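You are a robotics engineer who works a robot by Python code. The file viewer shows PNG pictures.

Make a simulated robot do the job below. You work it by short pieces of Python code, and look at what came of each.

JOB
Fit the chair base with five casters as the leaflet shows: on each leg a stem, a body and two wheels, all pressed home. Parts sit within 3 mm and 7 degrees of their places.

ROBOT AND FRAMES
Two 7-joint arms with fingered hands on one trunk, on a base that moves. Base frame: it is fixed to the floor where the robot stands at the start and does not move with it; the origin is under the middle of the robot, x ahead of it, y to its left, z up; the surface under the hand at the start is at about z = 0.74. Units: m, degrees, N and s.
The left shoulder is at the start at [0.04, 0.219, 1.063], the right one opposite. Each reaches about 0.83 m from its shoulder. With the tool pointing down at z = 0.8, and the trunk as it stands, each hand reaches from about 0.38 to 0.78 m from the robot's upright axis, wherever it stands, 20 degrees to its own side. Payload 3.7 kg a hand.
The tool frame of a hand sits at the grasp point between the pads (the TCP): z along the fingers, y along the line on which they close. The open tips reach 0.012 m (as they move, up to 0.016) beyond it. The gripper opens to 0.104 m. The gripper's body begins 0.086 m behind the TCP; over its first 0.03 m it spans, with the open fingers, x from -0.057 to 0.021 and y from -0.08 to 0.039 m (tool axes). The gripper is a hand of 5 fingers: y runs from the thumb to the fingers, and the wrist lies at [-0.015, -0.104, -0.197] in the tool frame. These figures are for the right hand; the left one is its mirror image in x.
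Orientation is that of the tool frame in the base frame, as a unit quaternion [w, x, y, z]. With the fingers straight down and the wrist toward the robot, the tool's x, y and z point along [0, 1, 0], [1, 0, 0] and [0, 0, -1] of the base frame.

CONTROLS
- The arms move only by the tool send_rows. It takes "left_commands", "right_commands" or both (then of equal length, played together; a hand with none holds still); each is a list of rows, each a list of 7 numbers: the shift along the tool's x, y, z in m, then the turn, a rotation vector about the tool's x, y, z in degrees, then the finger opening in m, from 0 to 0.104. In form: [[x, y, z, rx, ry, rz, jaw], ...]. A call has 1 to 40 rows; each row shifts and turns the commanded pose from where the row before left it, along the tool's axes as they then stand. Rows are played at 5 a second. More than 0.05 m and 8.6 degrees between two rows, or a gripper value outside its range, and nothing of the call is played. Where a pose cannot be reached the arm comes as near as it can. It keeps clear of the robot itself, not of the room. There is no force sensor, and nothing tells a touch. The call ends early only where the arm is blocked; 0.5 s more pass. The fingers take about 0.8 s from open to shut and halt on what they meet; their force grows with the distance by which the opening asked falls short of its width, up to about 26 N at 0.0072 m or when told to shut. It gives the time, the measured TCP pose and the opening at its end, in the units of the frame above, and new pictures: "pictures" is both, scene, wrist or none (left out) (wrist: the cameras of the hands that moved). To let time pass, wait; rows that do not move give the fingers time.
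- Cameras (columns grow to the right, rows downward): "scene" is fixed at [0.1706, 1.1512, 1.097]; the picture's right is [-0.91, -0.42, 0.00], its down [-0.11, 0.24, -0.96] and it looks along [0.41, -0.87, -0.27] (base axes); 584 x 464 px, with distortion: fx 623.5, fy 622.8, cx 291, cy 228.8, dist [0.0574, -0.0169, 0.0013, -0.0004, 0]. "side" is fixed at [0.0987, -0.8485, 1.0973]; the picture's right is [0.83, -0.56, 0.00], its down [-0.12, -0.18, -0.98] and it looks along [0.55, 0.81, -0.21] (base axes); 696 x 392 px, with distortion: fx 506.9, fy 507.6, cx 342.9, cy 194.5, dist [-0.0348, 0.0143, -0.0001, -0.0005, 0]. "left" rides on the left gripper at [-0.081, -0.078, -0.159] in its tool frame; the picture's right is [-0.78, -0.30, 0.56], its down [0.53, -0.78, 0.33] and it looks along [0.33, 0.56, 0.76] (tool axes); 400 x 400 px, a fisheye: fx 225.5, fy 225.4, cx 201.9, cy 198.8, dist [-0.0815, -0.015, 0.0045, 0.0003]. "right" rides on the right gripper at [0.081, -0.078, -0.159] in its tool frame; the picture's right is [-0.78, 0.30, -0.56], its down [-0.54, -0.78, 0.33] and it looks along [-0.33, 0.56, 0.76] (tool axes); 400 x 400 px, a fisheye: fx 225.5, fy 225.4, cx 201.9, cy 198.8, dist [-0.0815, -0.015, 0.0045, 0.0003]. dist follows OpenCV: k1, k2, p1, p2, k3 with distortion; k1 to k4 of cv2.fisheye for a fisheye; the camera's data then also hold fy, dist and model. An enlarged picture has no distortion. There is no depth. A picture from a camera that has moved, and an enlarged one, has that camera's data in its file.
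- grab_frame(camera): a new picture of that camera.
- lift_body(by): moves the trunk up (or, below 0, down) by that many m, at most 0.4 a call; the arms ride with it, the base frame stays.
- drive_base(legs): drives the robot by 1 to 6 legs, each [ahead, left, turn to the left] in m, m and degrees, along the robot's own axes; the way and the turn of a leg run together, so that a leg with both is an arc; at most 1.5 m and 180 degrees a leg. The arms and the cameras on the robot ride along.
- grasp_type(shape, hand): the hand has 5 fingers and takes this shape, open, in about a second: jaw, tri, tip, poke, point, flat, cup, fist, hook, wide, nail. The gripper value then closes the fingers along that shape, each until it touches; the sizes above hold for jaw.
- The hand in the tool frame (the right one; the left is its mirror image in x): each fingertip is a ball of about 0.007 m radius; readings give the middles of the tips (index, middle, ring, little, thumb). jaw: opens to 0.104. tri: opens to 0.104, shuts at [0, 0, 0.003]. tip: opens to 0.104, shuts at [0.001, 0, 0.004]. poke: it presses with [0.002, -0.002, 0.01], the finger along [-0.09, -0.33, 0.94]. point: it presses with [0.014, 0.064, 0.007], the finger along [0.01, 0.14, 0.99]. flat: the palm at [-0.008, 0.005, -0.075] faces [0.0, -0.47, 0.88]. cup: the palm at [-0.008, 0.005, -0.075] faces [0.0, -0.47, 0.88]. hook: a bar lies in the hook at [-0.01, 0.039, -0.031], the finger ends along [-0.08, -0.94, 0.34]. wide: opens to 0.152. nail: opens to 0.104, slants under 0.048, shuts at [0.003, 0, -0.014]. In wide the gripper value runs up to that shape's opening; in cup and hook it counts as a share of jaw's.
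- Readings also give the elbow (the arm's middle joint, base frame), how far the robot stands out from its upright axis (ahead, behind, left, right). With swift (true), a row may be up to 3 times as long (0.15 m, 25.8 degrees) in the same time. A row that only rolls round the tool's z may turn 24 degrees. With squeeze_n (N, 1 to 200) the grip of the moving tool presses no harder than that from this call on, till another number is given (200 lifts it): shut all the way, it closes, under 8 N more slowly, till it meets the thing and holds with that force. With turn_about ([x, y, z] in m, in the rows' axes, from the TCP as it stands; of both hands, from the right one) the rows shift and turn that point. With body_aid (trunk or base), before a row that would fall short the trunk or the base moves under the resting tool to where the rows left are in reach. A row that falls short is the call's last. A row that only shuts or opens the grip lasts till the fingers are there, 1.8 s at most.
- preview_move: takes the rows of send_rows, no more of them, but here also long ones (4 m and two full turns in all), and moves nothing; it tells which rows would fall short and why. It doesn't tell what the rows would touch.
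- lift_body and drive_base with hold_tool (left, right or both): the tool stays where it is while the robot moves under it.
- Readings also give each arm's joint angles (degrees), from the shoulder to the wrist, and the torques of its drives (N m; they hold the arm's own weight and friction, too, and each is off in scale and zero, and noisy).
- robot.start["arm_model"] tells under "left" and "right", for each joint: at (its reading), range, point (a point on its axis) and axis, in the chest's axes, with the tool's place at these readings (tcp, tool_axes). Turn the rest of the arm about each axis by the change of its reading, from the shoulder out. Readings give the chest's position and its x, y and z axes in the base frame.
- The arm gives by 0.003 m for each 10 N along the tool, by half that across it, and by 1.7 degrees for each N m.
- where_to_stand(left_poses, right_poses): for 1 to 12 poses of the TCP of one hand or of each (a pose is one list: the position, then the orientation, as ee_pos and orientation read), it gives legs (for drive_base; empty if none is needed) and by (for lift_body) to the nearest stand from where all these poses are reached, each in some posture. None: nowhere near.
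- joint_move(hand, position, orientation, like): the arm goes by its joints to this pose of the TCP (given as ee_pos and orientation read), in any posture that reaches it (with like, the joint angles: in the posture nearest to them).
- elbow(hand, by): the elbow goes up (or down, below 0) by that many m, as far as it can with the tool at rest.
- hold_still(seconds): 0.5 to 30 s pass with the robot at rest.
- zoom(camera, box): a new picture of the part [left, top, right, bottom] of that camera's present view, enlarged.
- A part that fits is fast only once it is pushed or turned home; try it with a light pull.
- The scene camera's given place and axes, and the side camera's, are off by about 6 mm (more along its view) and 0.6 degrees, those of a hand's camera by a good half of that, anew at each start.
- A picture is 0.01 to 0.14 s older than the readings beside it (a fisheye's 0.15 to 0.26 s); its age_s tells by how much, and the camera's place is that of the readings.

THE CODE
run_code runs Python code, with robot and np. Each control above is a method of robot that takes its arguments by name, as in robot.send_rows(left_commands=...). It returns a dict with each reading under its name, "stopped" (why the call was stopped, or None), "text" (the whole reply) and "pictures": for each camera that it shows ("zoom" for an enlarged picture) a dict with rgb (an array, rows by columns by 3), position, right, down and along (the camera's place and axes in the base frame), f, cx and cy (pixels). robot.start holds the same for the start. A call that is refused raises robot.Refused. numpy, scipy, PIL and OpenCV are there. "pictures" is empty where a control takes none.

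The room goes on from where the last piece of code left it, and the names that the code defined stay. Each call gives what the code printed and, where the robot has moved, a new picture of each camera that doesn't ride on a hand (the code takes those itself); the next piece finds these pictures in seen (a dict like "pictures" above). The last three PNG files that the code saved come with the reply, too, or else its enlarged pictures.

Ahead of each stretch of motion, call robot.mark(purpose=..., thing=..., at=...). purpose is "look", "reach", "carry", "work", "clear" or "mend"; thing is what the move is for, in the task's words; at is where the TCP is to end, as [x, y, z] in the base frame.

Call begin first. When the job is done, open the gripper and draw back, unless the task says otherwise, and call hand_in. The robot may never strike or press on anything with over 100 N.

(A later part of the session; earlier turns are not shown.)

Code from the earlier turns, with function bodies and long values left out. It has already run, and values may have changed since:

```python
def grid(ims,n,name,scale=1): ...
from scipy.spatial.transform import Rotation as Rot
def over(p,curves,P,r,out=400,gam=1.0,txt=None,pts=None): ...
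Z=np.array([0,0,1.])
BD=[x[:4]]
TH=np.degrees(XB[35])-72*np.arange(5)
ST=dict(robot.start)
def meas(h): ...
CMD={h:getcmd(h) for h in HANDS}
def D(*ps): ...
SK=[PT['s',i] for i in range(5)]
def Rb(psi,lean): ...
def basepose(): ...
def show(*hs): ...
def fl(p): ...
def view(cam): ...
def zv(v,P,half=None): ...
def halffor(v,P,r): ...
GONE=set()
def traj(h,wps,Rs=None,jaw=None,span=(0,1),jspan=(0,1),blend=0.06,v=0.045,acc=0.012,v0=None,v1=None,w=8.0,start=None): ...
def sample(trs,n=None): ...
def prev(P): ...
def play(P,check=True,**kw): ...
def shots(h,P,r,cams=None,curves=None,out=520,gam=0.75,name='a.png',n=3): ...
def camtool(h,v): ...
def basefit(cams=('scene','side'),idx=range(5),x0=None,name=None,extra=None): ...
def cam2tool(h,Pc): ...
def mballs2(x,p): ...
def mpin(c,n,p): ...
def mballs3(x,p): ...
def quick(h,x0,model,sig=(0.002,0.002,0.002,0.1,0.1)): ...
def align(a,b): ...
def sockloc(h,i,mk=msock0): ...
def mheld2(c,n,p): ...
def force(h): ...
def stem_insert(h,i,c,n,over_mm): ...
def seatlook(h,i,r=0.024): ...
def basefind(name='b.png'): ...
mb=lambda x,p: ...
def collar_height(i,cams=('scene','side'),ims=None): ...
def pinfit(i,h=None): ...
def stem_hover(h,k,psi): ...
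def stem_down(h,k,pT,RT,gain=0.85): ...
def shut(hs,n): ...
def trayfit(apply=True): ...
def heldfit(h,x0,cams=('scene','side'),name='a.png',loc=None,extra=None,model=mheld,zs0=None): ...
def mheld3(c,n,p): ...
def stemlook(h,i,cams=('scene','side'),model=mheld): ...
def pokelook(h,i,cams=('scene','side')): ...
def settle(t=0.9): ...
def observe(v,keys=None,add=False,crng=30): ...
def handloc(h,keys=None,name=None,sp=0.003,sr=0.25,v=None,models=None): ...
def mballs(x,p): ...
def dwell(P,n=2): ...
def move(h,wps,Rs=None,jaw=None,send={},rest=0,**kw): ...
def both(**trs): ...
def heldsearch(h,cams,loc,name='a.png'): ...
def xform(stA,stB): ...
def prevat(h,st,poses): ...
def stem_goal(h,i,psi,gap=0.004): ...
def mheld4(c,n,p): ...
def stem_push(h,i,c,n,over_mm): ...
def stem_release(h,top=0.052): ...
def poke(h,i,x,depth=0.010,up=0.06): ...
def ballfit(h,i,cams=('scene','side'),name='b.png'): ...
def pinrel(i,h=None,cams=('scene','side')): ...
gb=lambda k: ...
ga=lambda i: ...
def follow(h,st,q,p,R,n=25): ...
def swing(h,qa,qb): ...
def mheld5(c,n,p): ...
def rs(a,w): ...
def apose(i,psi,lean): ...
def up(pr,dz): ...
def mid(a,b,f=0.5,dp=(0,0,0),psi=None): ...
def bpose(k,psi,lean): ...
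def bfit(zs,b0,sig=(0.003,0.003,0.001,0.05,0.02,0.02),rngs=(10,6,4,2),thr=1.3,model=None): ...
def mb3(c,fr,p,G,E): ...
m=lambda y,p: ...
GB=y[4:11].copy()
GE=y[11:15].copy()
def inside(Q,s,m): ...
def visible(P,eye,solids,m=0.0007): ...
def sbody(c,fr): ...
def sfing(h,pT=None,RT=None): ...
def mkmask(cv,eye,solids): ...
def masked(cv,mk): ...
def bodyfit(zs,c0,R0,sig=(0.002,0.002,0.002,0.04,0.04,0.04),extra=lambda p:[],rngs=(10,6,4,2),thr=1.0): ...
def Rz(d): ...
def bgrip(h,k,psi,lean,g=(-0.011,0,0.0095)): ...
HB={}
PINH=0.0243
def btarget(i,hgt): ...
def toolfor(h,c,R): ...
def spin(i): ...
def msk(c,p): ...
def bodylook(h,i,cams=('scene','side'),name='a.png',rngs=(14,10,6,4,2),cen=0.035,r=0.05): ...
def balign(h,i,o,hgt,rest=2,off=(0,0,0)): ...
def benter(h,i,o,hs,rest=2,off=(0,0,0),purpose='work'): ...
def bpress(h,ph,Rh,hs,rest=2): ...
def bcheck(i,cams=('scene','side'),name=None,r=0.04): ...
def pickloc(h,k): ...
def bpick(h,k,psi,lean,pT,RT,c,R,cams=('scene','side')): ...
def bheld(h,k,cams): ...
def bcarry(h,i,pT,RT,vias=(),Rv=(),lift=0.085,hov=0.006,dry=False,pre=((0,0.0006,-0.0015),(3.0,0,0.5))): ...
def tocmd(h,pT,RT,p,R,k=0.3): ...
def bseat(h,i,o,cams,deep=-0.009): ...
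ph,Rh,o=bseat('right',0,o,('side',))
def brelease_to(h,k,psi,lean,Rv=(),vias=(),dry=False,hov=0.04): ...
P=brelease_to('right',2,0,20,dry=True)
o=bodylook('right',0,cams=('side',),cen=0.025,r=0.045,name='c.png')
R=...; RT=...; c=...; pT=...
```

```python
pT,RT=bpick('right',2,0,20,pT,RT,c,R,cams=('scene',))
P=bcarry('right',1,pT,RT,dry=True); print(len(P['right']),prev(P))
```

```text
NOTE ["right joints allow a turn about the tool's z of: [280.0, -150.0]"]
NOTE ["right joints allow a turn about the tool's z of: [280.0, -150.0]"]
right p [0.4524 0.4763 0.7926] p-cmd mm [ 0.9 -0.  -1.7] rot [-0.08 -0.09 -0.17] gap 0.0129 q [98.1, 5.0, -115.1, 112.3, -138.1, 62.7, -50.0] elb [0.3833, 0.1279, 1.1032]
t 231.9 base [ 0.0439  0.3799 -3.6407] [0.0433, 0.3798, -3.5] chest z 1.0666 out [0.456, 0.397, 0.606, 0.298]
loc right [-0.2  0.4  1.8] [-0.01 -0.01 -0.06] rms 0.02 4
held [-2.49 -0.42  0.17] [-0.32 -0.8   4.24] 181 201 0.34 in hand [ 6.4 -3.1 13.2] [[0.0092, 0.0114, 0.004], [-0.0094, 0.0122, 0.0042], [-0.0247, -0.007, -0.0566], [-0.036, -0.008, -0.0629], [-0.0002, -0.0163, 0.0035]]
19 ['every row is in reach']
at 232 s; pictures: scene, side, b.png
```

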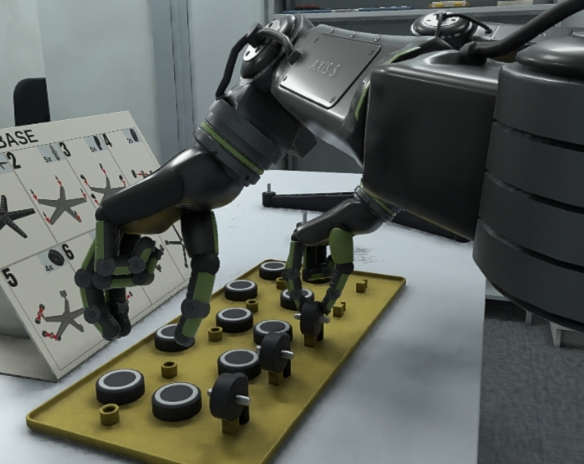

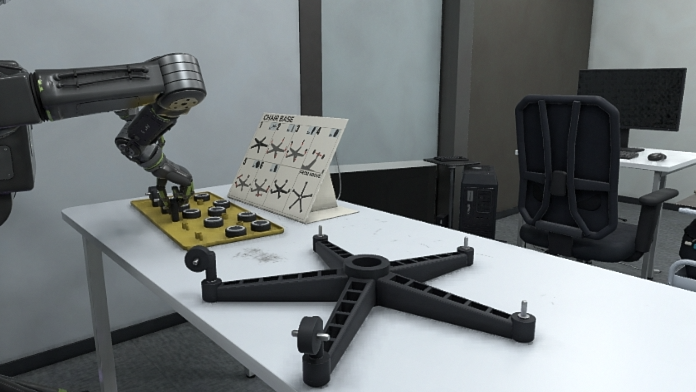

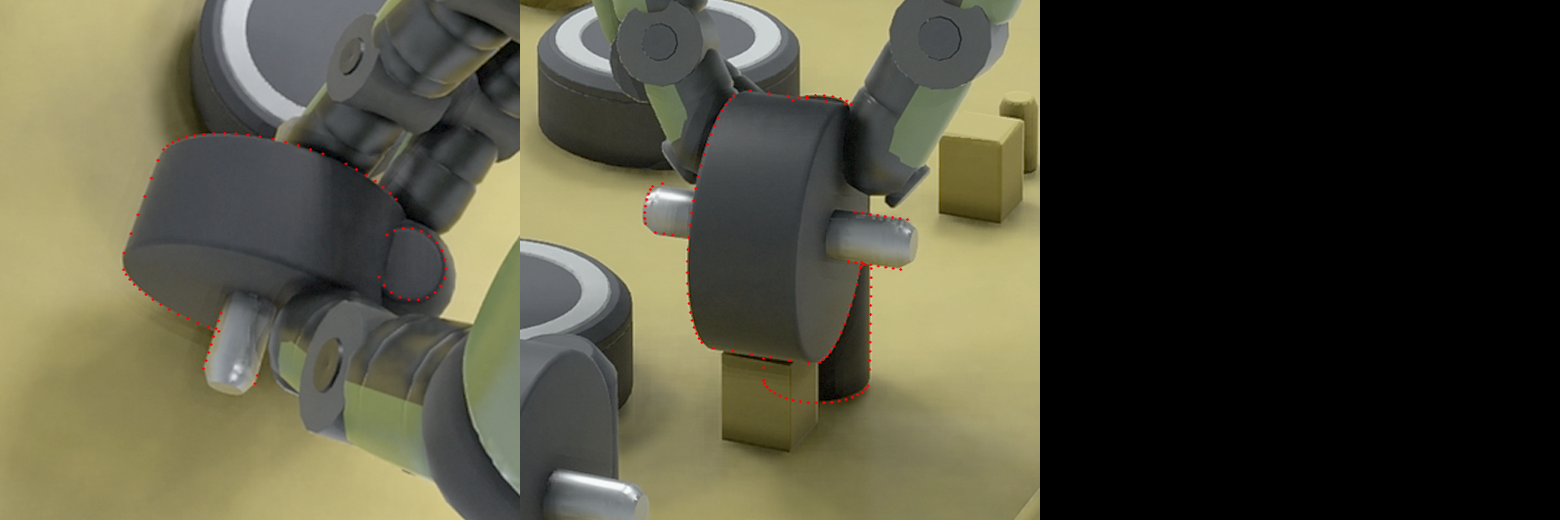

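```python
bcarry('right',1,pT,RT,pre=((0,0.0012,-0.0015),(2.0,0,0)))
o=bodylook('right',1,cams=('side','scene'))
```

```text
NOTE ["right joints allow a turn about the tool's z of: [100.0, -10.0]"]
right p [0.651  0.0631 0.8514] p-cmd mm [ 0.  -0.8  0.2] rot [-0.2  -0.36  0.14] gap 0.0083 q [107.7, 50.3, -123.7, 85.8, -102.7, 33.5, -111.5] elb [0.2609, -0.0904, 1.1184]
t 236.4 base [ 0.0448  0.3786 -3.6407] [0.0433, 0.3798, -3.5] chest z 1.064 out [0.672, 0.398, 0.604, 0.528]
socket in hand cam [-0.3 -1.4  0.2] 12 12 0.09
mouth-socket mm [-7.24  4.42 28.7 ] rot [  3.76   9.25 -12.26] n 165 326 0.45 | in-hand change [2.  0.5 0.6] [ 5.2  0.3 15.2]
at 236 s; pictures: scene, side, a.png
```

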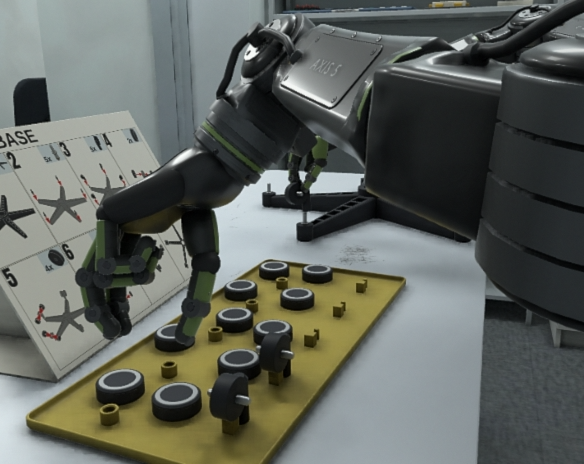

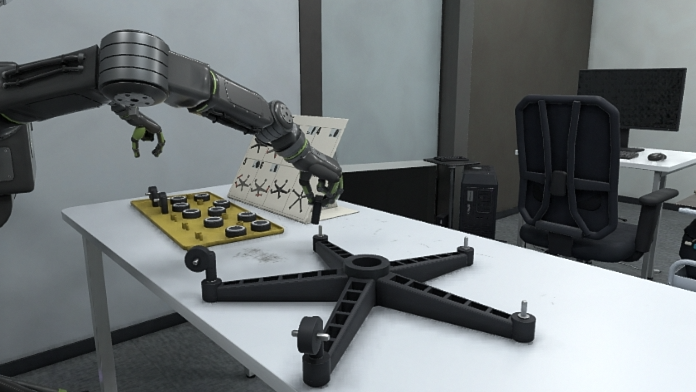

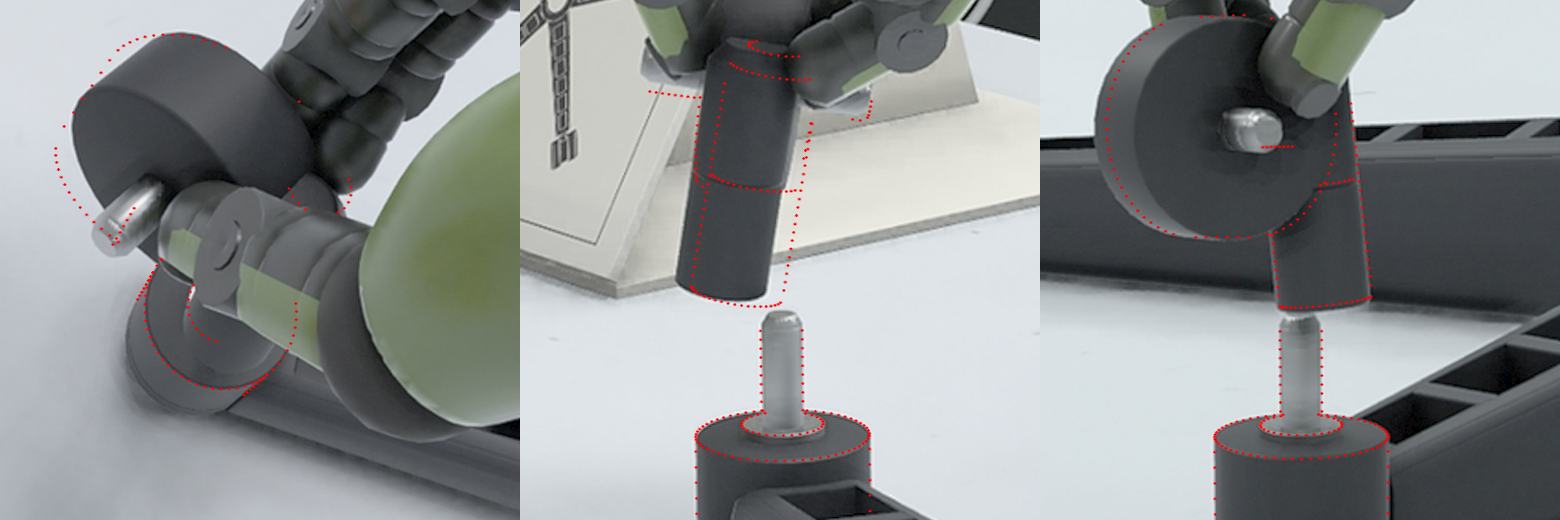

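```python
print(ST['right_fingertips'])
h='right'; i=1
zs=o['zs']; pT,RT=o['pT'],o['RT']; c,R=o['c'],o['R']
for it in range(4):
    c,R,info,cv=bodyfit(zs,c,R,sig=(0.004,0.004,0.004,0.2,0.2,0.2),extra=lambda p:sfing(h,pT,RT)+spin(i),rngs=(30,20,12,8,4,2) if it<2 else (10,6,4,2))
    mouth=c-GB[3]*R[:,0]-GB[5]*R[:,2]; print(((mouth-SK[i])*1000).round(1),np.degrees(Rot.from_matrix(R@Rz(TH[i]).T).as_rotvec()).round(1),info['n'],info['tot'],info['med'])
grid([over(q,cv(q),SK[i]+Z*0.04,0.05,520,0.6) for q in zs],3,'a.png')
shots('right',c+Z*0.01,0.04,name='b.png',gam=0.55);
```

```text
[[0.0088, 0.0125, 0.005], [-0.0082, 0.0083, 0.0024], [-0.0245, -0.0037, -0.0652], [-0.0367, -0.0061, -0.0705], [0.0074, -0.0155, 0.0032]]
[-8.3  8.9 28.9] [  4.    8.5 -19.2] 277 358 0.3968903659143801
[-8.3  9.  28.9] [  4.3   8.5 -19.2] 279 366 0.3739162701202508
[-8.3  8.9 28.9] [  4.2   8.5 -19.2] 285 370 0.3853196802056755
[-8.2  9.  28.9] [  4.2   8.5 -19.2] 284 370 0.3702267683274706
at 236 s; pictures: a.png, b.png
```

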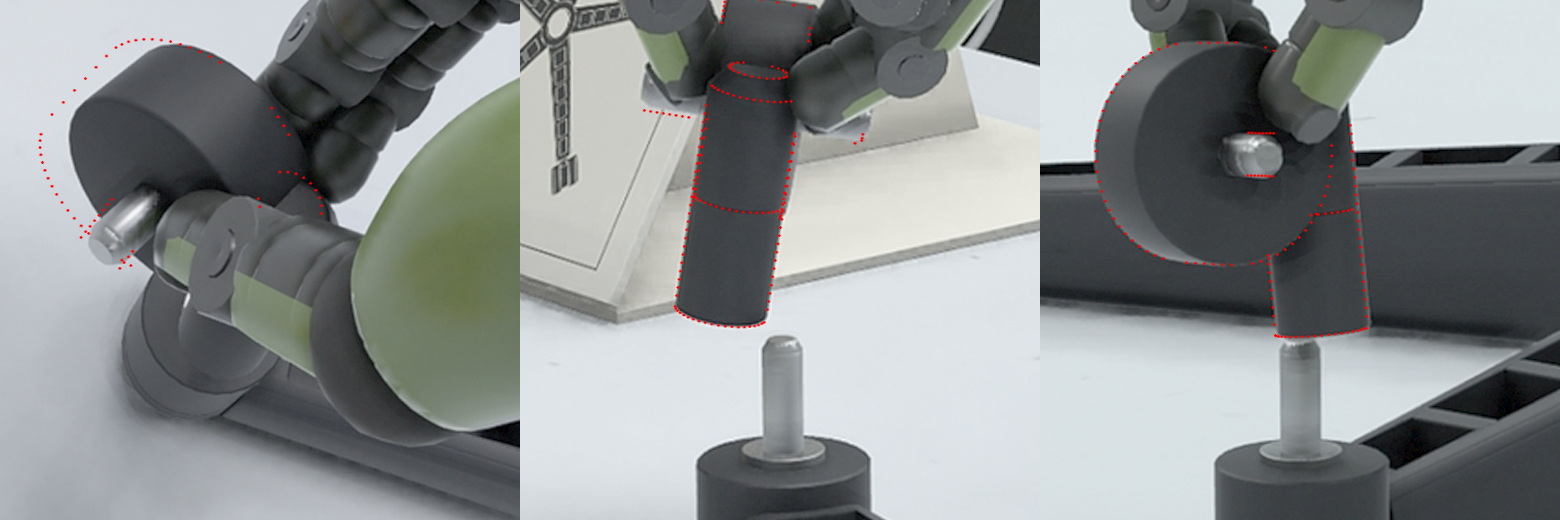

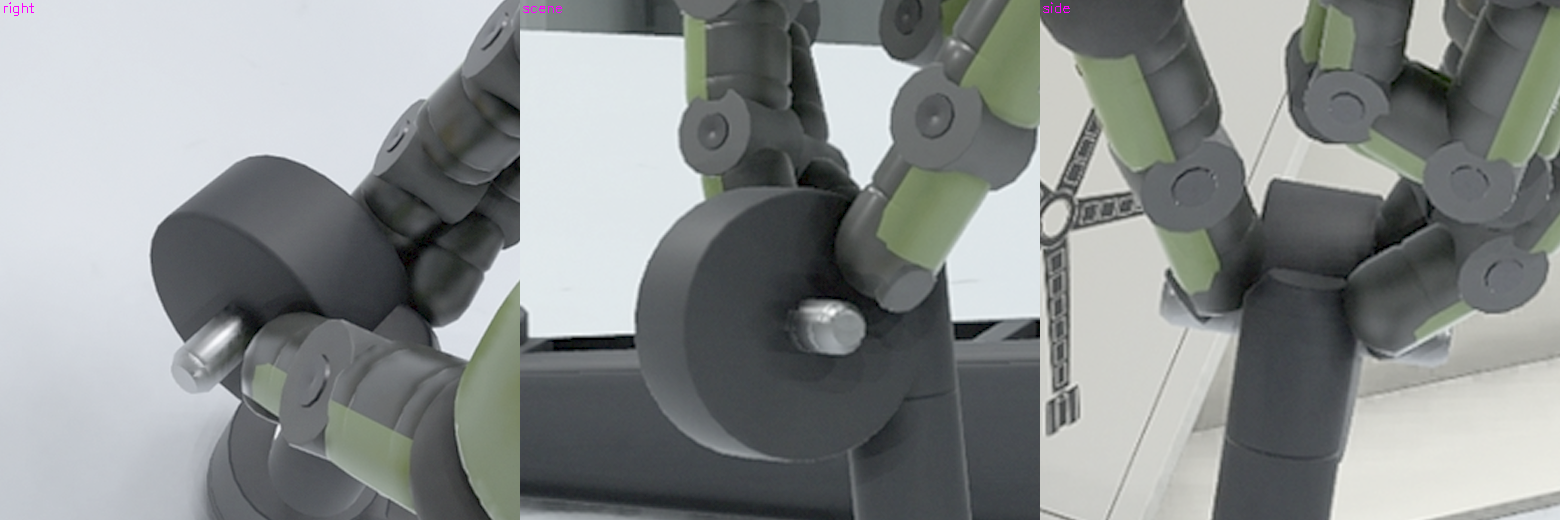

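```python
robot.mark(purpose='mend',thing='body',at=fl(CMD['right'][0]))
play({'right':[(*CMD['right'],0.0)]*4},check=False,squeeze_n=10); show('right'); print(ST['right_fingertips'])
def fixedlook(h,i,c,R,cams=('scene','side'),cen=0.04,r=0.05,big=True):
    zs=shots(h,SK[i]+Z*cen,r,cams=cams,name=None)[0]; pT,RT=camtool(h,view(h))
    for it in range(3 if big else 1):
        c,R,info,cv=bodyfit(zs,c,R,sig=(0.004,0.004,0.004,0.2,0.2,0.2),extra=lambda p:sfing(h,pT,RT)+spin(i),rngs=(30,20,12,8,4,2) if it<2 and big else (12,8,4,2))
    mouth=c-GB[3]*R[:,0]-GB[5]*R[:,2]; print('mouth-socket',((mouth-SK[i])*1000).round(2),'rot',np.degrees(Rot.from_matrix(R@Rz(TH[i]).T).as_rotvec()).round(1),info['n'],info['tot'],round(info['med'],2))
    zh=shots(h,SK[i]+Z*cen,r,cams=(h,),name=None)[0][0]; full=mb3(c,R.T,zh,GB,GE); hv=masked(full,mkmask(full,zh['position'],sbody(c,R.T)))
    grid([over(zh,hv+msk(SK[i],zh),SK[i]+Z*cen,r,520,0.6)]+[over(q,cv(q)+msk(SK[i],q),SK[i]+Z*cen,r,520,0.6) for q in zs],3,'a.png')
    return dict(c=c,R=R,pT=pT,RT=RT,mouth=mouth,HB=(RT.T@(c-pT),RT.T@R),zs=zs)
o=fixedlook('right',1,c,R)
```

```text
NOTE ["right joints allow a turn about the tool's z of: [100.0, -10.0]"]
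right p [0.651  0.0631 0.8516] p-cmd mm [ 0.  -0.8  0.4] rot [0.11 0.03 0.06] gap 0.0111 q [107.6, 50.4, -123.5, 85.4, -101.4, 33.6, -112.5] elb [0.263, -0.0848, 1.1171]
t 237.6 base [ 0.0446  0.3787 -3.6407] [0.0433, 0.3798, -3.5] chest z 1.064 out [0.674, 0.398, 0.604, 0.528]
[[0.0084, 0.0111, 0.0052], [-0.008, 0.0114, 0.004], [-0.0245, -0.0037, -0.0652], [-0.0367, -0.0061, -0.0705], [-0.0002, -0.0164, 0.0034]]
mouth-socket [-1.29  9.42 26.35] rot [11.1  2.1  5.1] 258 280 0.29
at 238 s; pictures: scene, side, a.png
```

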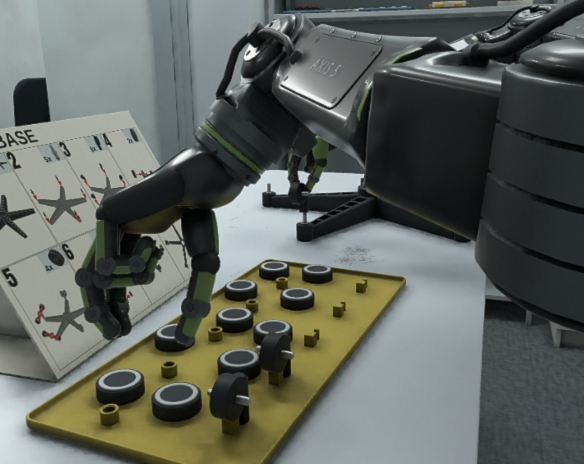

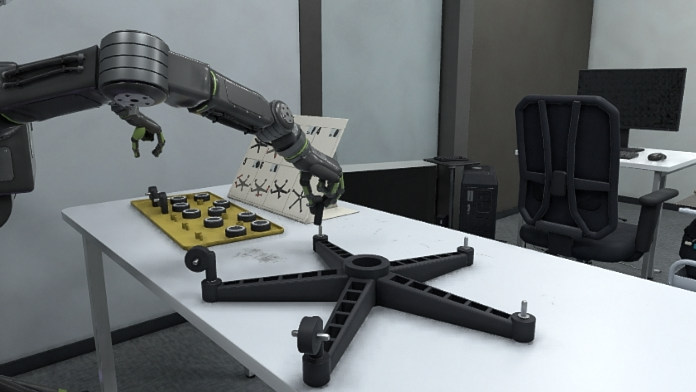

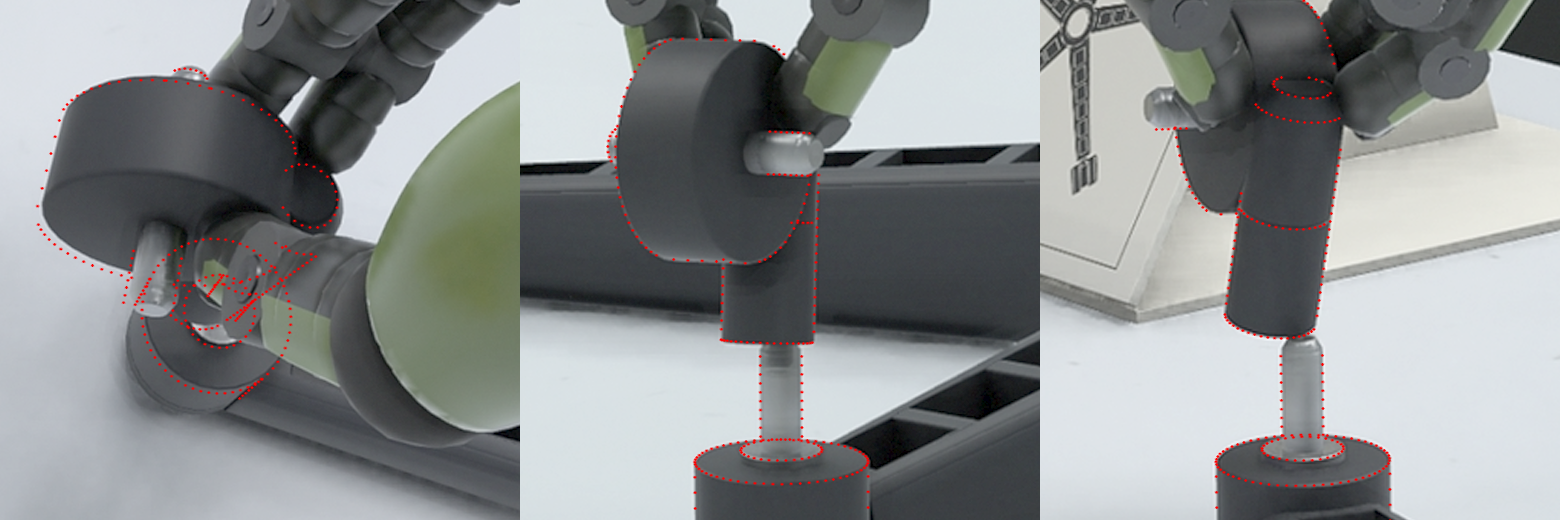

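```python
balign('right',1,o,PINH+0.0035,rest=3)
c,R=btarget(1,PINH+0.0035); o=fixedlook('right',1,c,R); print(ST['right_fingertips'])
```

```text
NOTE ["right joints allow a turn about the tool's z of: [110.0, -30.0]"]
right p [0.651  0.0629 0.8522] p-cmd mm [ 0.2  0.4 -0.5] rot [ 0.01 -0.12 -0.07] gap 0.011 q [107.8, 47.6, -122.8, 91.3, -123.0, 45.6, -93.6] elb [0.2718, -0.0758, 1.1265]
t 238.9 base [ 0.045   0.3804 -3.6407] [0.0433, 0.3798, -3.5] chest z 1.065 out [0.671, 0.397, 0.604, 0.519]
mouth-socket [ 1.4  -0.45 27.94] rot [ 0.7 -1.2  1.1] 269 279 0.29
[[0.0084, 0.0111, 0.0052], [-0.008, 0.0114, 0.004], [-0.0245, -0.0037, -0.0652], [-0.0367, -0.0061, -0.0705], [-0.0002, -0.0164, 0.0034]]
at 239 s; pictures: scene, side, a.png
```

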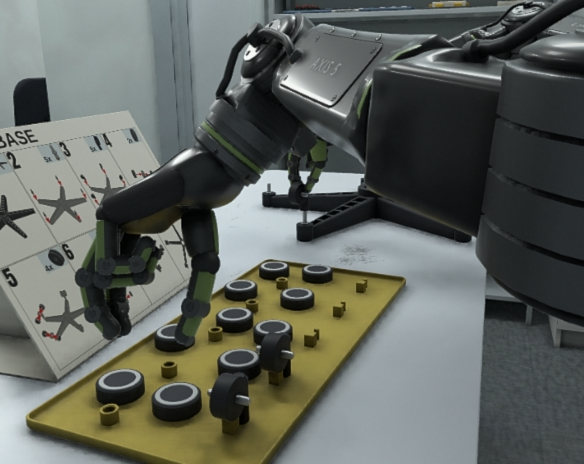

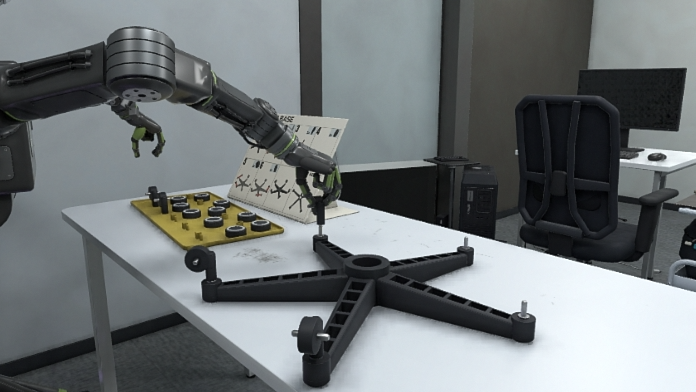

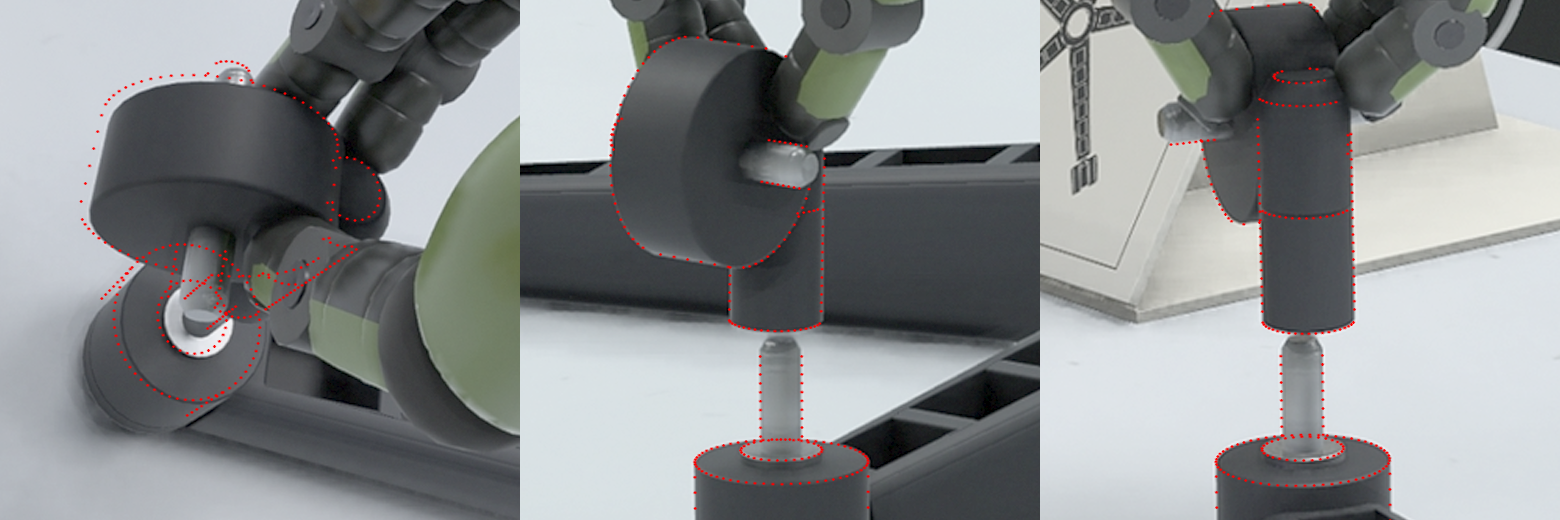

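```python
ph,Rh=benter('right',1,o,[0.026,0.0235,0.021,0.016],rest=0)
lag=meas('right')[0][2]-CMD['right'][0][2]
c,R=btarget(1,0.016); o=fixedlook('right',1,c,R,cen=0.03,big=False)
if o['mouth'][2]-SK[1][2]<0.019:
    robot.mark(purpose='work',thing='body',at=fl(ph+Z*0.0029))
    play(dwell({'right':[(ph+Z*z,Rh,0.0) for z in [0.012,0.007,0.003,-0.001,-0.005,-0.009]]},1),squeeze_n=15); show('right'); print(force('right'),ST['right_fingertips'])
    c,R=btarget(1,0.003); o=fixedlook('right',1,c,R,cen=0.03,big=False)
```

```text
NOTE ["right joints allow a turn about the tool's z of: [110.0, -30.0]"]
right p [0.6515 0.0619 0.8414] p-cmd mm [ 0.9 -1.9  1.1] rot [-0.25 -0.    0.03] gap 0.0107 q [106.5, 46.2, -123.1, 90.3, -123.6, 46.6, -92.6] elb [0.2805, -0.073, 1.1201]
t 240.1 base [ 0.045   0.3804 -3.6407] [0.0433, 0.3798, -3.5] chest z 1.065 out [0.671, 0.397, 0.604, 0.514]
force [-3.1 -0.7  2. ]
mouth-socket [ 0.36 -0.17 15.25] rot [-0.3 -0.2 -1.4] 264 276 0.27
NOTE ["right joints allow a turn about the tool's z of: [110.0, -30.0]"]
right p [0.652  0.0634 0.8272] p-cmd mm [ 1.4 -0.4 11.9] rot [-0.14 -0.61  0.17] gap 0.0113 q [104.1, 45.8, -122.8, 89.5, -126.6, 45.3, -90.4] elb [0.2823, -0.0675, 1.1093]
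t 241.6 base [ 0.0426  0.3796 -3.6521] [0.0433, 0.3798, -3.6] chest z 1.0658 out [0.672, 0.398, 0.605, 0.511]
[-7.2 -1.6 20.4] [[0.0074, 0.0113, 0.0055], [-0.0091, 0.0118, 0.0027], [-0.0245, -0.0037, -0.0652], [-0.0367, -0.0061, -0.0705], [-0.0003, -0.0148, 0.0025]]
mouth-socket [0.31 0.34 2.75] rot [-0.1  0.6 -3.5] 259 274 0.23
at 242 s; pictures: scene, side, a.png
```

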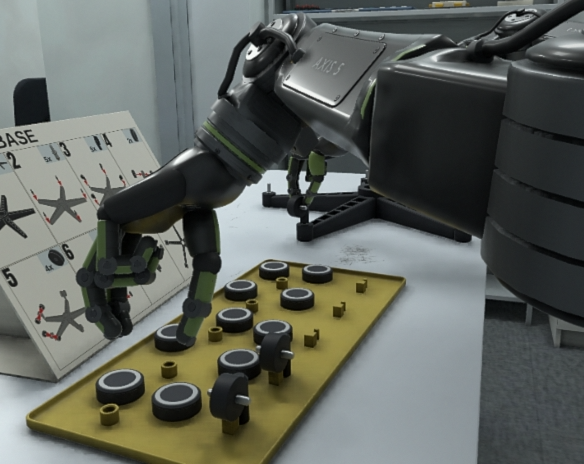

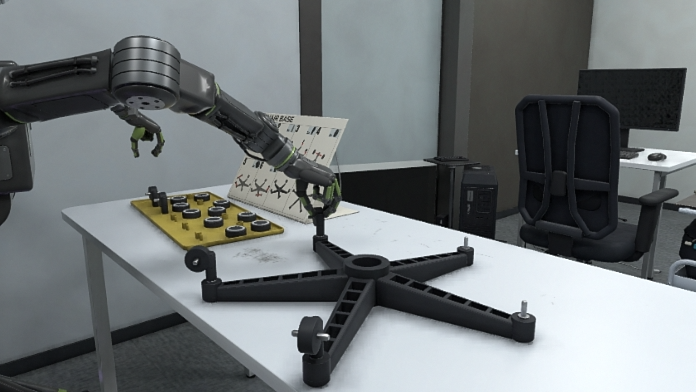

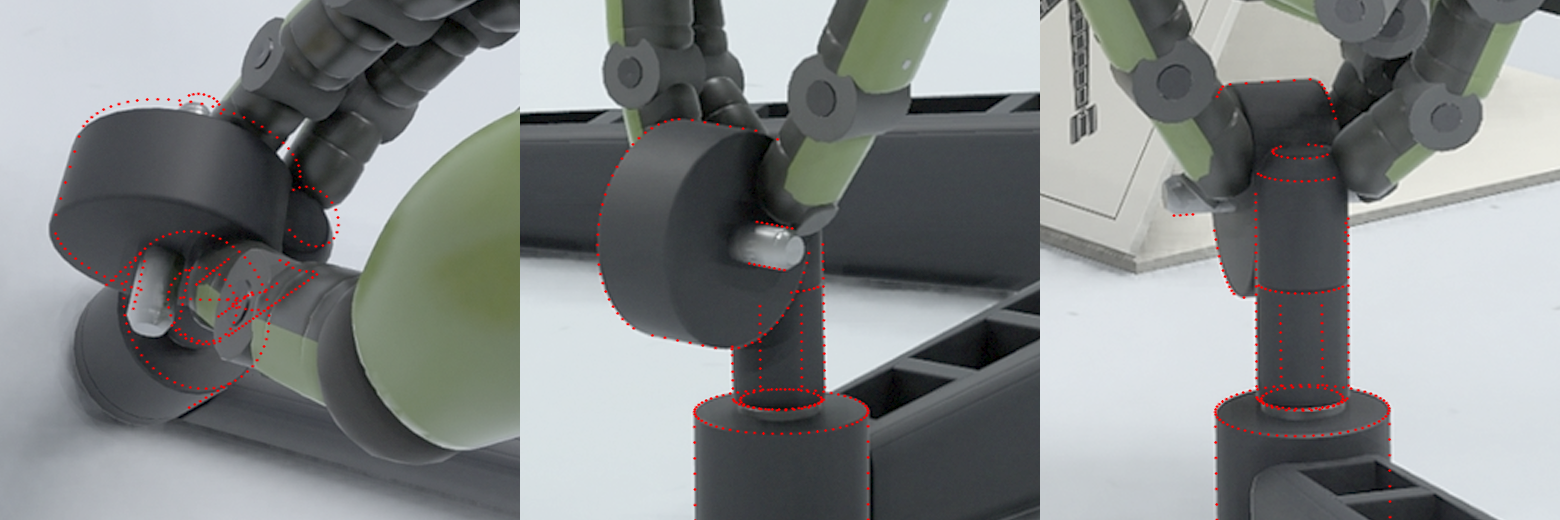

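```python
def bpull(h,i,ph,Rh,dyaw=0,top=0.006):
    rows=[]
    for z,a in ((-0.003,0.2),(0.002,0.7),(top-0.002,1),(top,1)):
        Q=Rz(dyaw*a); rows.append((SK[i]+Q@(ph-SK[i])+Z*z,Q@Rh,0.0))
    robot.mark(purpose='work',thing='body',at=fl(rows[-1][0])); play(dwell({h:rows},1)); show(h); print(force(h))
bpull('right',1,ph,Rh,3.0)
c,R=btarget(1,0.003); o=fixedlook('right',1,c,R,cen=0.03,big=False)
```

```text
NOTE ["right joints allow a turn about the tool's z of: [110.0, -20.0]"]
right p [0.6511 0.0632 0.8284] p-cmd mm [ 0.9 -0.8 -1.9] rot [-0.39  0.17 -0.48] gap 0.0105 q [105.0, 46.6, -123.1, 89.7, -124.1, 44.0, -94.7] elb [0.281, -0.0725, 1.1166]
t 242.9 base [ 0.0458  0.3779 -3.6407] [0.0433, 0.3798, -3.5] chest z 1.0653 out [0.672, 0.397, 0.603, 0.516]
[ 2.3 -0.8 -6.7]
mouth-socket [0.25 0.21 2.79] rot [ 0.7  0.1 -2.8] 258 272 0.2
at 243 s; pictures: scene, side, a.png
```

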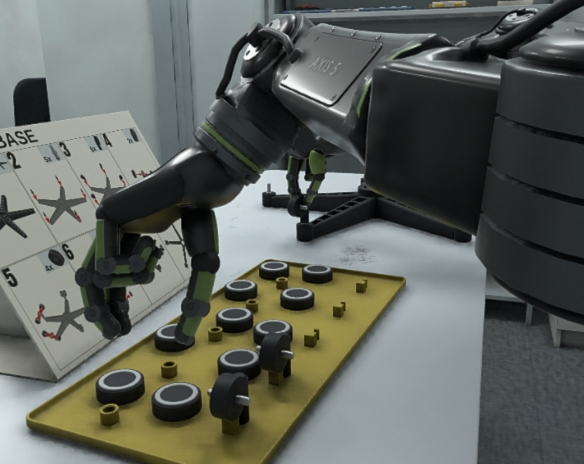

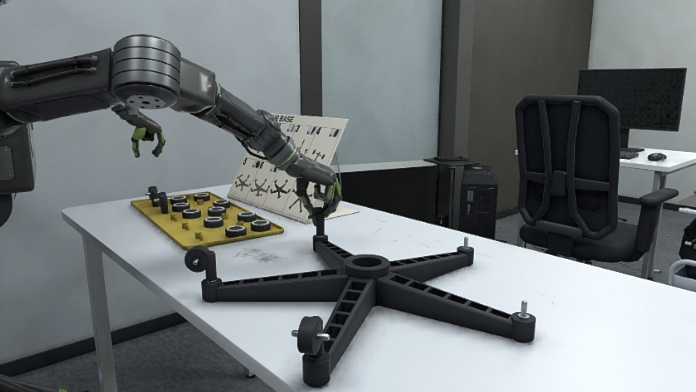

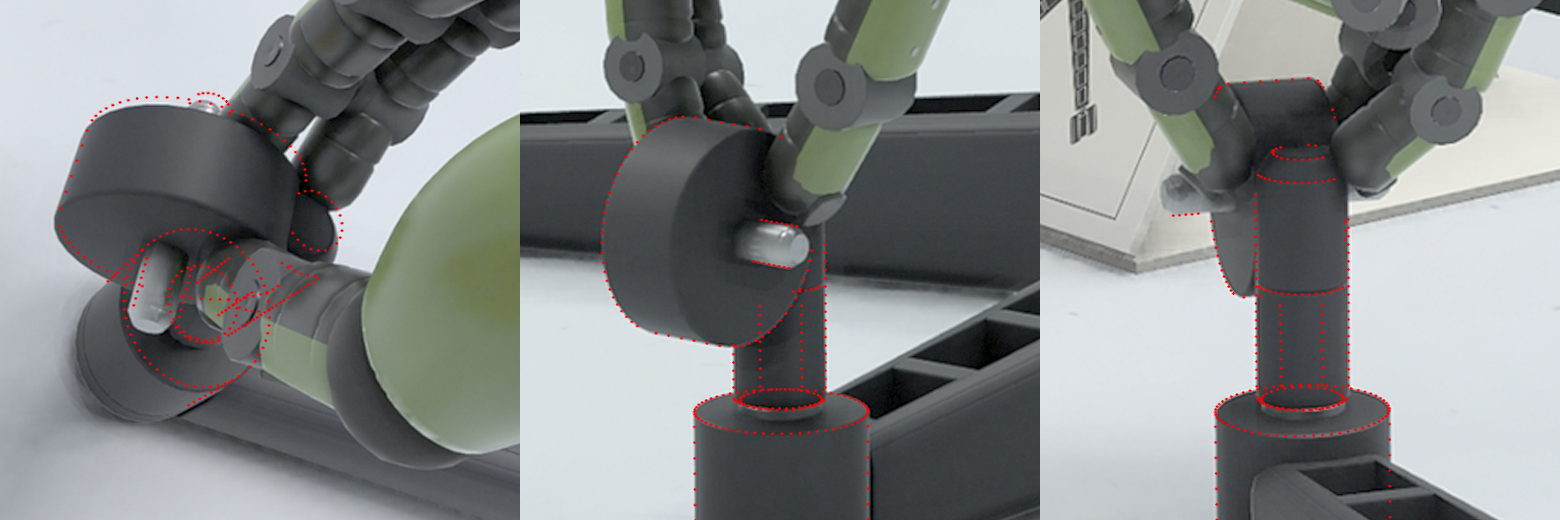

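```python
P=brelease_to('right',3,-180,-20,Rv=[Rb(-95,0)],dry=True); print(len(P['right']),prev(P))
for F2 in [(0.19,-0.24,-7),(0.16,-0.24,-5),(0.16,-0.28,-12),(0.17,-0.30,-5),(0.16,-0.30,-20)]:
    g=xform(F2,basepose())  # poses at the present stand -> the same arm pose at F2
    rr=[up(bpose(3,-90,0),0.09),up(bpose(3,-180,-20),0.05),bpose(3,-180,-20),up(bpose(3,-180,-20),0.1)]
    f=xform(basepose(),F2)
    D=up((ga(3),Rb(TH[3]+90,-20)),0.09)
    Dm=f(*D); md=((rr[-1][0]+Dm[0])/2,Rb(-80,-20))
    print(F2,'R',prevat('right',basepose(),rr+[md,Dm,f(*up(D,-0.1))]))
    ll=[up(bpose(4,0,20),0.05),bpose(4,0,20),up(bpose(4,0,20),0.11)]
    print('   L',prevat('left',basepose(),ll+[f(*up(apose(2,0,20),0.07)),f(*up(apose(2,0,20),-0.012))]))
```

```text
27 ['right hand would fall short: row 25, 26 (row 25: joint 2 at its end (1 is at the shoulder); short by 0.017 m and 2.0 degrees; no clear posture reaches the last pose from here; it does with the base 0.1 m ahead and 0.0 to the left; it does with the tool turned by [0.0, -14.0, -5.0] degrees about the base axes; with body_aid the robot looks for a place from which the rows are in reach)']
(0.19, -0.24, -7) R ['right hand would fall short: row 1, 2, 3, 4, 5 (row 1: joint 2, 6 at its end (1 is at the shoulder); short by 0.114 m and 15.0 degrees; another posture of the arm reaches the last pose; with body_aid the robot looks for a place from which the rows are in reach)']
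   L ['every row is in reach']
(0.16, -0.24, -5) R ['right hand would fall short: row 1, 2, 3, 4, 5 (row 1: joint 2, 6 at its end (1 is at the shoulder); short by 0.114 m and 15.0 degrees; another posture of the arm reaches the last pose; with body_aid the robot looks for a place from which the rows are in reach)']
   L ['every row is in reach']
(0.16, -0.28, -12) R ['right hand would fall short: row 1, 2, 3, 4, 5, 6 (row 1: joint 2, 6 at its end (1 is at the shoulder); short by 0.114 m and 15.0 degrees; another posture of the arm reaches the last pose; with body_aid the robot looks for a place from which the rows are in reach)']
   L ['every row is in reach']
(0.17, -0.3, -5) R ['right hand would fall short: row 1, 2, 3, 4, 5, 6 (row 1: joint 2, 6 at its end (1 is at the shoulder); short by 0.114 m and 15.0 degrees; another posture of the arm reaches the last pose; with body_aid the robot looks for a place from which the rows are in reach)']
   L ['every row is in reach']
(0.16, -0.3, -20) R ['right hand would fall short: row 1, 2, 3, 4, 5, 6 (row 1: joint 2, 6 at its end (1 is at the shoulder); short by 0.114 m and 15.0 degrees; another posture of the arm reaches the last pose; with body_aid the robot looks for a place from which the rows are in reach)']
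   L ['every row is in reach']
at 243 s; pictures: scene, side
```

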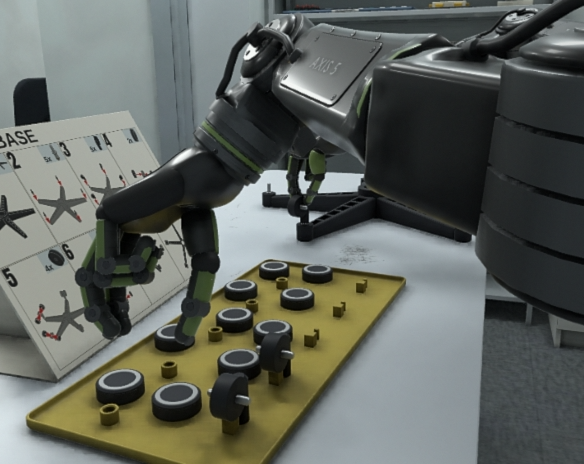

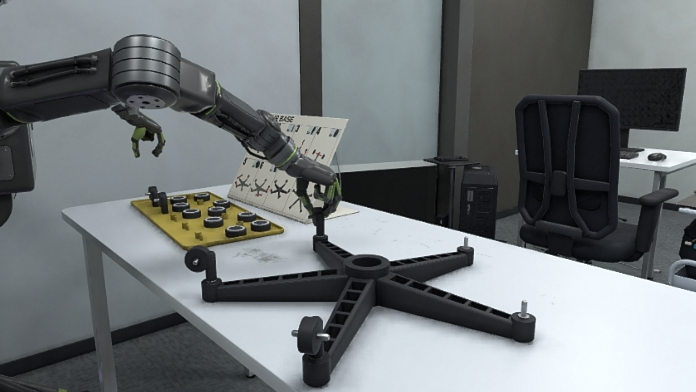

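```python
pg,Rg=bgrip('left',4,0,20); robot.mark(purpose='reach',thing='body',at=fl(pg))
move('left',[pg+[0,0.02,0.075],pg+Z*0.04],Rg,0.04,blend=0.03,rest=4); show('left')
pT,RT,c,R=pickloc('left',4)
```

```text
NOTE ["left joints allow a turn about the tool's z of: [240.0, -20.0]"]
left p [0.4496 0.6773 0.8371] p-cmd mm [-0.7 -0.8  1.9] rot [ 0.03 -0.07 -0.22] gap 0.0382 q [42.9, 69.1, -47.2, 139.2, 36.1, -98.3, 53.4] elb [0.2125, 0.8805, 0.9806]
t 245.6 base [ 0.0459  0.3775 -3.6407] [0.0433, 0.3798, -3.5] chest z 1.0653 out [0.672, 0.397, 0.581, 0.516]
loc left [ 0.2 -0.7  1.1] [ 0.12 -0.09 -0.01] rms 0.02 6
body 4 [0.09 0.65 0.18] [-0.14  0.   -0.23] 177 191 0.31
at 246 s; pictures: scene, side, a.png
```

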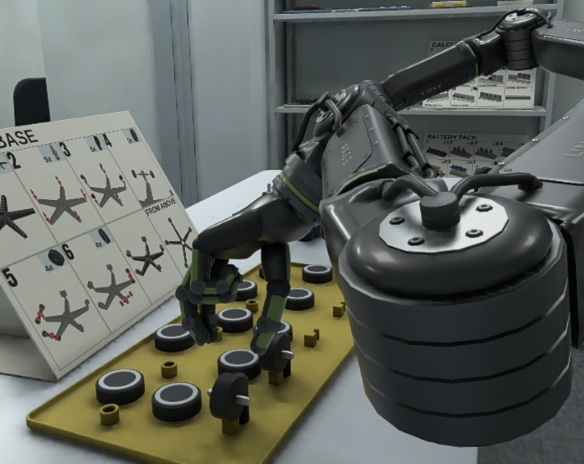

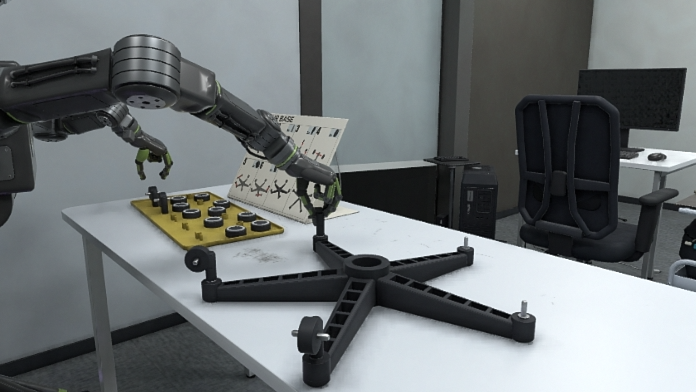

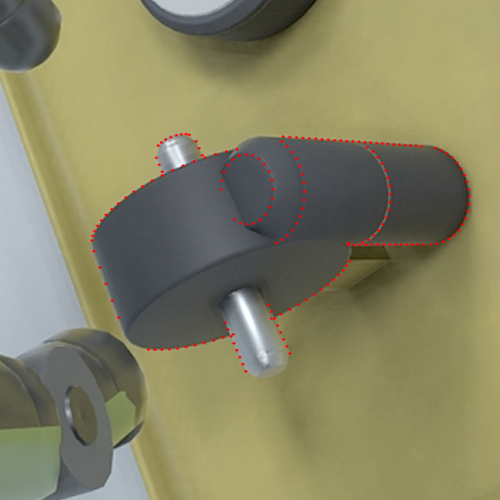

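```python
def bpick(h,k,psi,lean,pT,RT,c,R,cams=('scene','side'),sq=14):
    BD[k][:3]=c; BD[k][3]=np.arctan2(R[1,0],R[0,0])
    pg,Rg=tocmd(h,pT,RT,*bgrip(h,k,psi,lean)); robot.mark(purpose='reach',thing='body',at=fl(pg))
    move(h,[pg+Z*0.02,pg],Rg,0.034,span=(0,0.5),blend=0.012,acc=0.008,rest=0); shut([h],sq); show(h); GONE.add(('b',k))
    return bheld(h,k,cams)
pTl,RTl=bpick('left',4,0,20,pT,RT,c,R,cams=('scene',))
LT=np.array([0.55,0.81,0.905]); p0,R0=CMD['left']
pr0,Rr0=CMD['right']; pg,Rg=bgrip('right',3,0,20)
def plan():
    tl=traj('left',[p0+Z*0.085,LT],Rb(8,20),blend=0.04,span=(0.3,1))
    tr=traj('right',[pr0+Z*0.06,pg+Z*0.07,pg+Z*0.04],Rg,0.04,span=(0.07,0.93),blend=0.04,start=(pr0,Rr0,0.036))
    A=[(pr0-Z*0.001,Rr0,0.022),(pr0,Rr0,0.036)]
    B=sample({'right':tr})['right']; L=sample({'left':tl})['left']; n=len(A)+len(B)
    return {'right':A+B,'left':L+[L[-1]]*(n-len(L))}
P=plan(); print(len(P['left']),prev(P))
```

```text
NOTE ["left joints allow a turn about the tool's z of: [240.0, -30.0]"]
NOTE ["left joints allow a turn about the tool's z of: [240.0, -30.0]"]
left p [0.449  0.6791 0.7943] p-cmd mm [-0.5 -0.4  0.2] rot [ 0.1  -0.14  0.09] gap 0.0154 q [36.6, 69.3, -50.8, 137.3, 28.3, -92.7, 55.9] elb [0.2027, 0.8827, 0.9711]
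t 248.0 base [ 0.0459  0.3776 -3.6407] [0.0433, 0.3798, -3.5] chest z 1.0653 out [0.672, 0.397, 0.581, 0.516]
loc left [0.1 0.8 0.7] [ 0.01 -0.15 -0.11] rms 0.02 4
held [0.92 0.05 0.2 ] [-0.67  0.21 -3.81] 221 269 0.38 in hand [ 5.2  0.  13.2] [[-0.009, 0.0138, 0.0053], [0.0089, 0.016, 0.0025], [0.0254, -0.0072, -0.0576], [0.0358, -0.0083, -0.0636], [0.0017, -0.0137, 0.0029]]
19 ['every row is in reach']
at 248 s; pictures: scene, side, b.png
```

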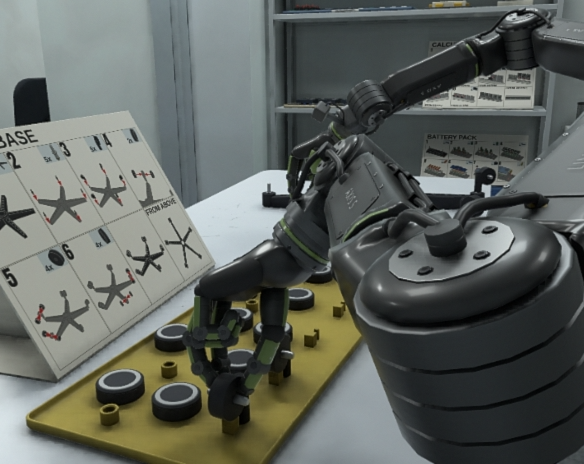

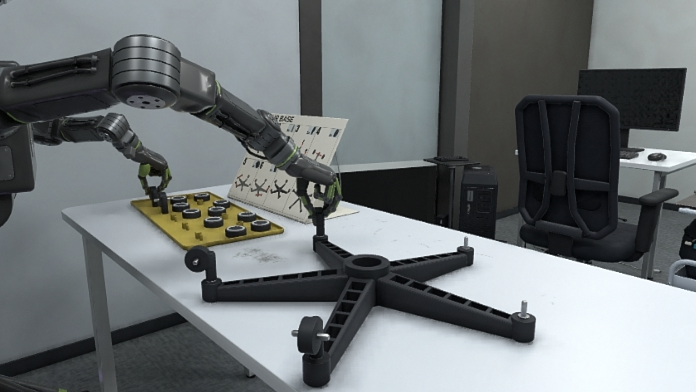

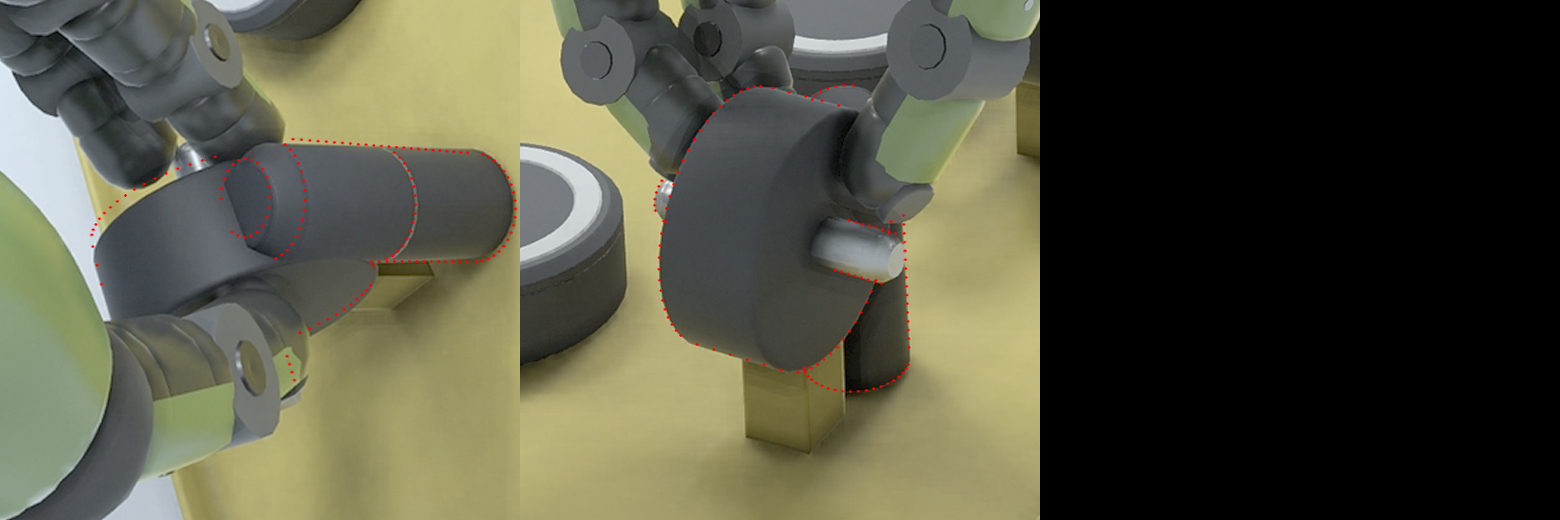

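```python
robot.mark(purpose='reach',thing='body',at=fl(pg)); play(dwell(P,4)); show(); print(ST['left_fingertips'])
b=basefit(cams=('side',)); grid(bcheck(1,('side',)),1,'b.png')
pT,RT,c,R=pickloc('right',3)
vL=view('left'); pl,Rl=camtool('left',vL); hc,hR=HB['left']; z=zv(vL,pl+Rl@hc,halffor(vL,pl+Rl@hc,0.05))
cc,RR,info,cv=bodyfit([z],pl+Rl@hc,Rl@hR,sig=(0.002,0.002,0.002,0.1,0.1,0.1),extra=lambda p:sfing('left',pl,Rl),rngs=(20,12,6,4,2))
print('left in-hand change',((Rl.T@(cc-pl)-hc)*1000).round(1),np.degrees(Rot.from_matrix(Rl.T@RR@hR.T).as_rotvec()).round(1),info['n'],info['tot'],info['med'])
grid([over(z,cv(z),cc-Z*0.008,0.048,600,0.6)],1,'c.png')
```

```text
NOTE ["left joints allow a turn about the tool's z of: [180.0, -40.0]", "right joints allow a turn about the tool's z of: [50.0, -140.0]"]
left p [0.5491 0.8103 0.9048] p-cmd mm [-0.9  0.3 -0.2] rot [-0.07 -0.09 -0.03] gap 0.0145 q [53.9, 72.4, -40.7, 109.8, 47.0, -89.1, 31.4] elb [0.2141, 0.8848, 1.0149]
right p [0.4491 0.5793 0.834 ] p-cmd mm [-1.4  0.2 -1.1] rot [-0.21  0.17 -0.19] gap 0.0385 q [89.9, -8.8, -98.9, 96.4, -132.8, 74.6, -62.9] elb [0.3838, 0.207, 1.0623]
t 253.5 base [ 0.0449  0.3809 -3.6407] [0.0433, 0.3798, -3.5] chest z 1.0641 out [0.534, 0.397, 0.593, 0.278]
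[[-0.0101, 0.0134, 0.0037], [0.0086, 0.0147, 0.0022], [0.0249, -0.0045, -0.0651], [0.0362, -0.0048, -0.0703], [-0.0012, -0.0134, 0.0021]]
base moved mm/deg [-0.17 -0.23] -0.01 n 313 380 0.3
body B mouth-socket [0.45 0.28 2.74] rot [ 1.04  0.29 -1.48] 204 206 0.22
loc right [ 0.8 -0.3  1.5] [ 0.01 -0.02 -0.11] rms 0.01 2
body 3 [0.17 0.54 0.04] [-0.    0.07 -0.  ] 91 95 0.29
left in-hand change [-0.9  0.8 -0.9] [-0.9 -0.5  0.1] 129 137 0.2683936331031298
at 254 s; pictures: scene, side, b.png, a.png, c.png
```

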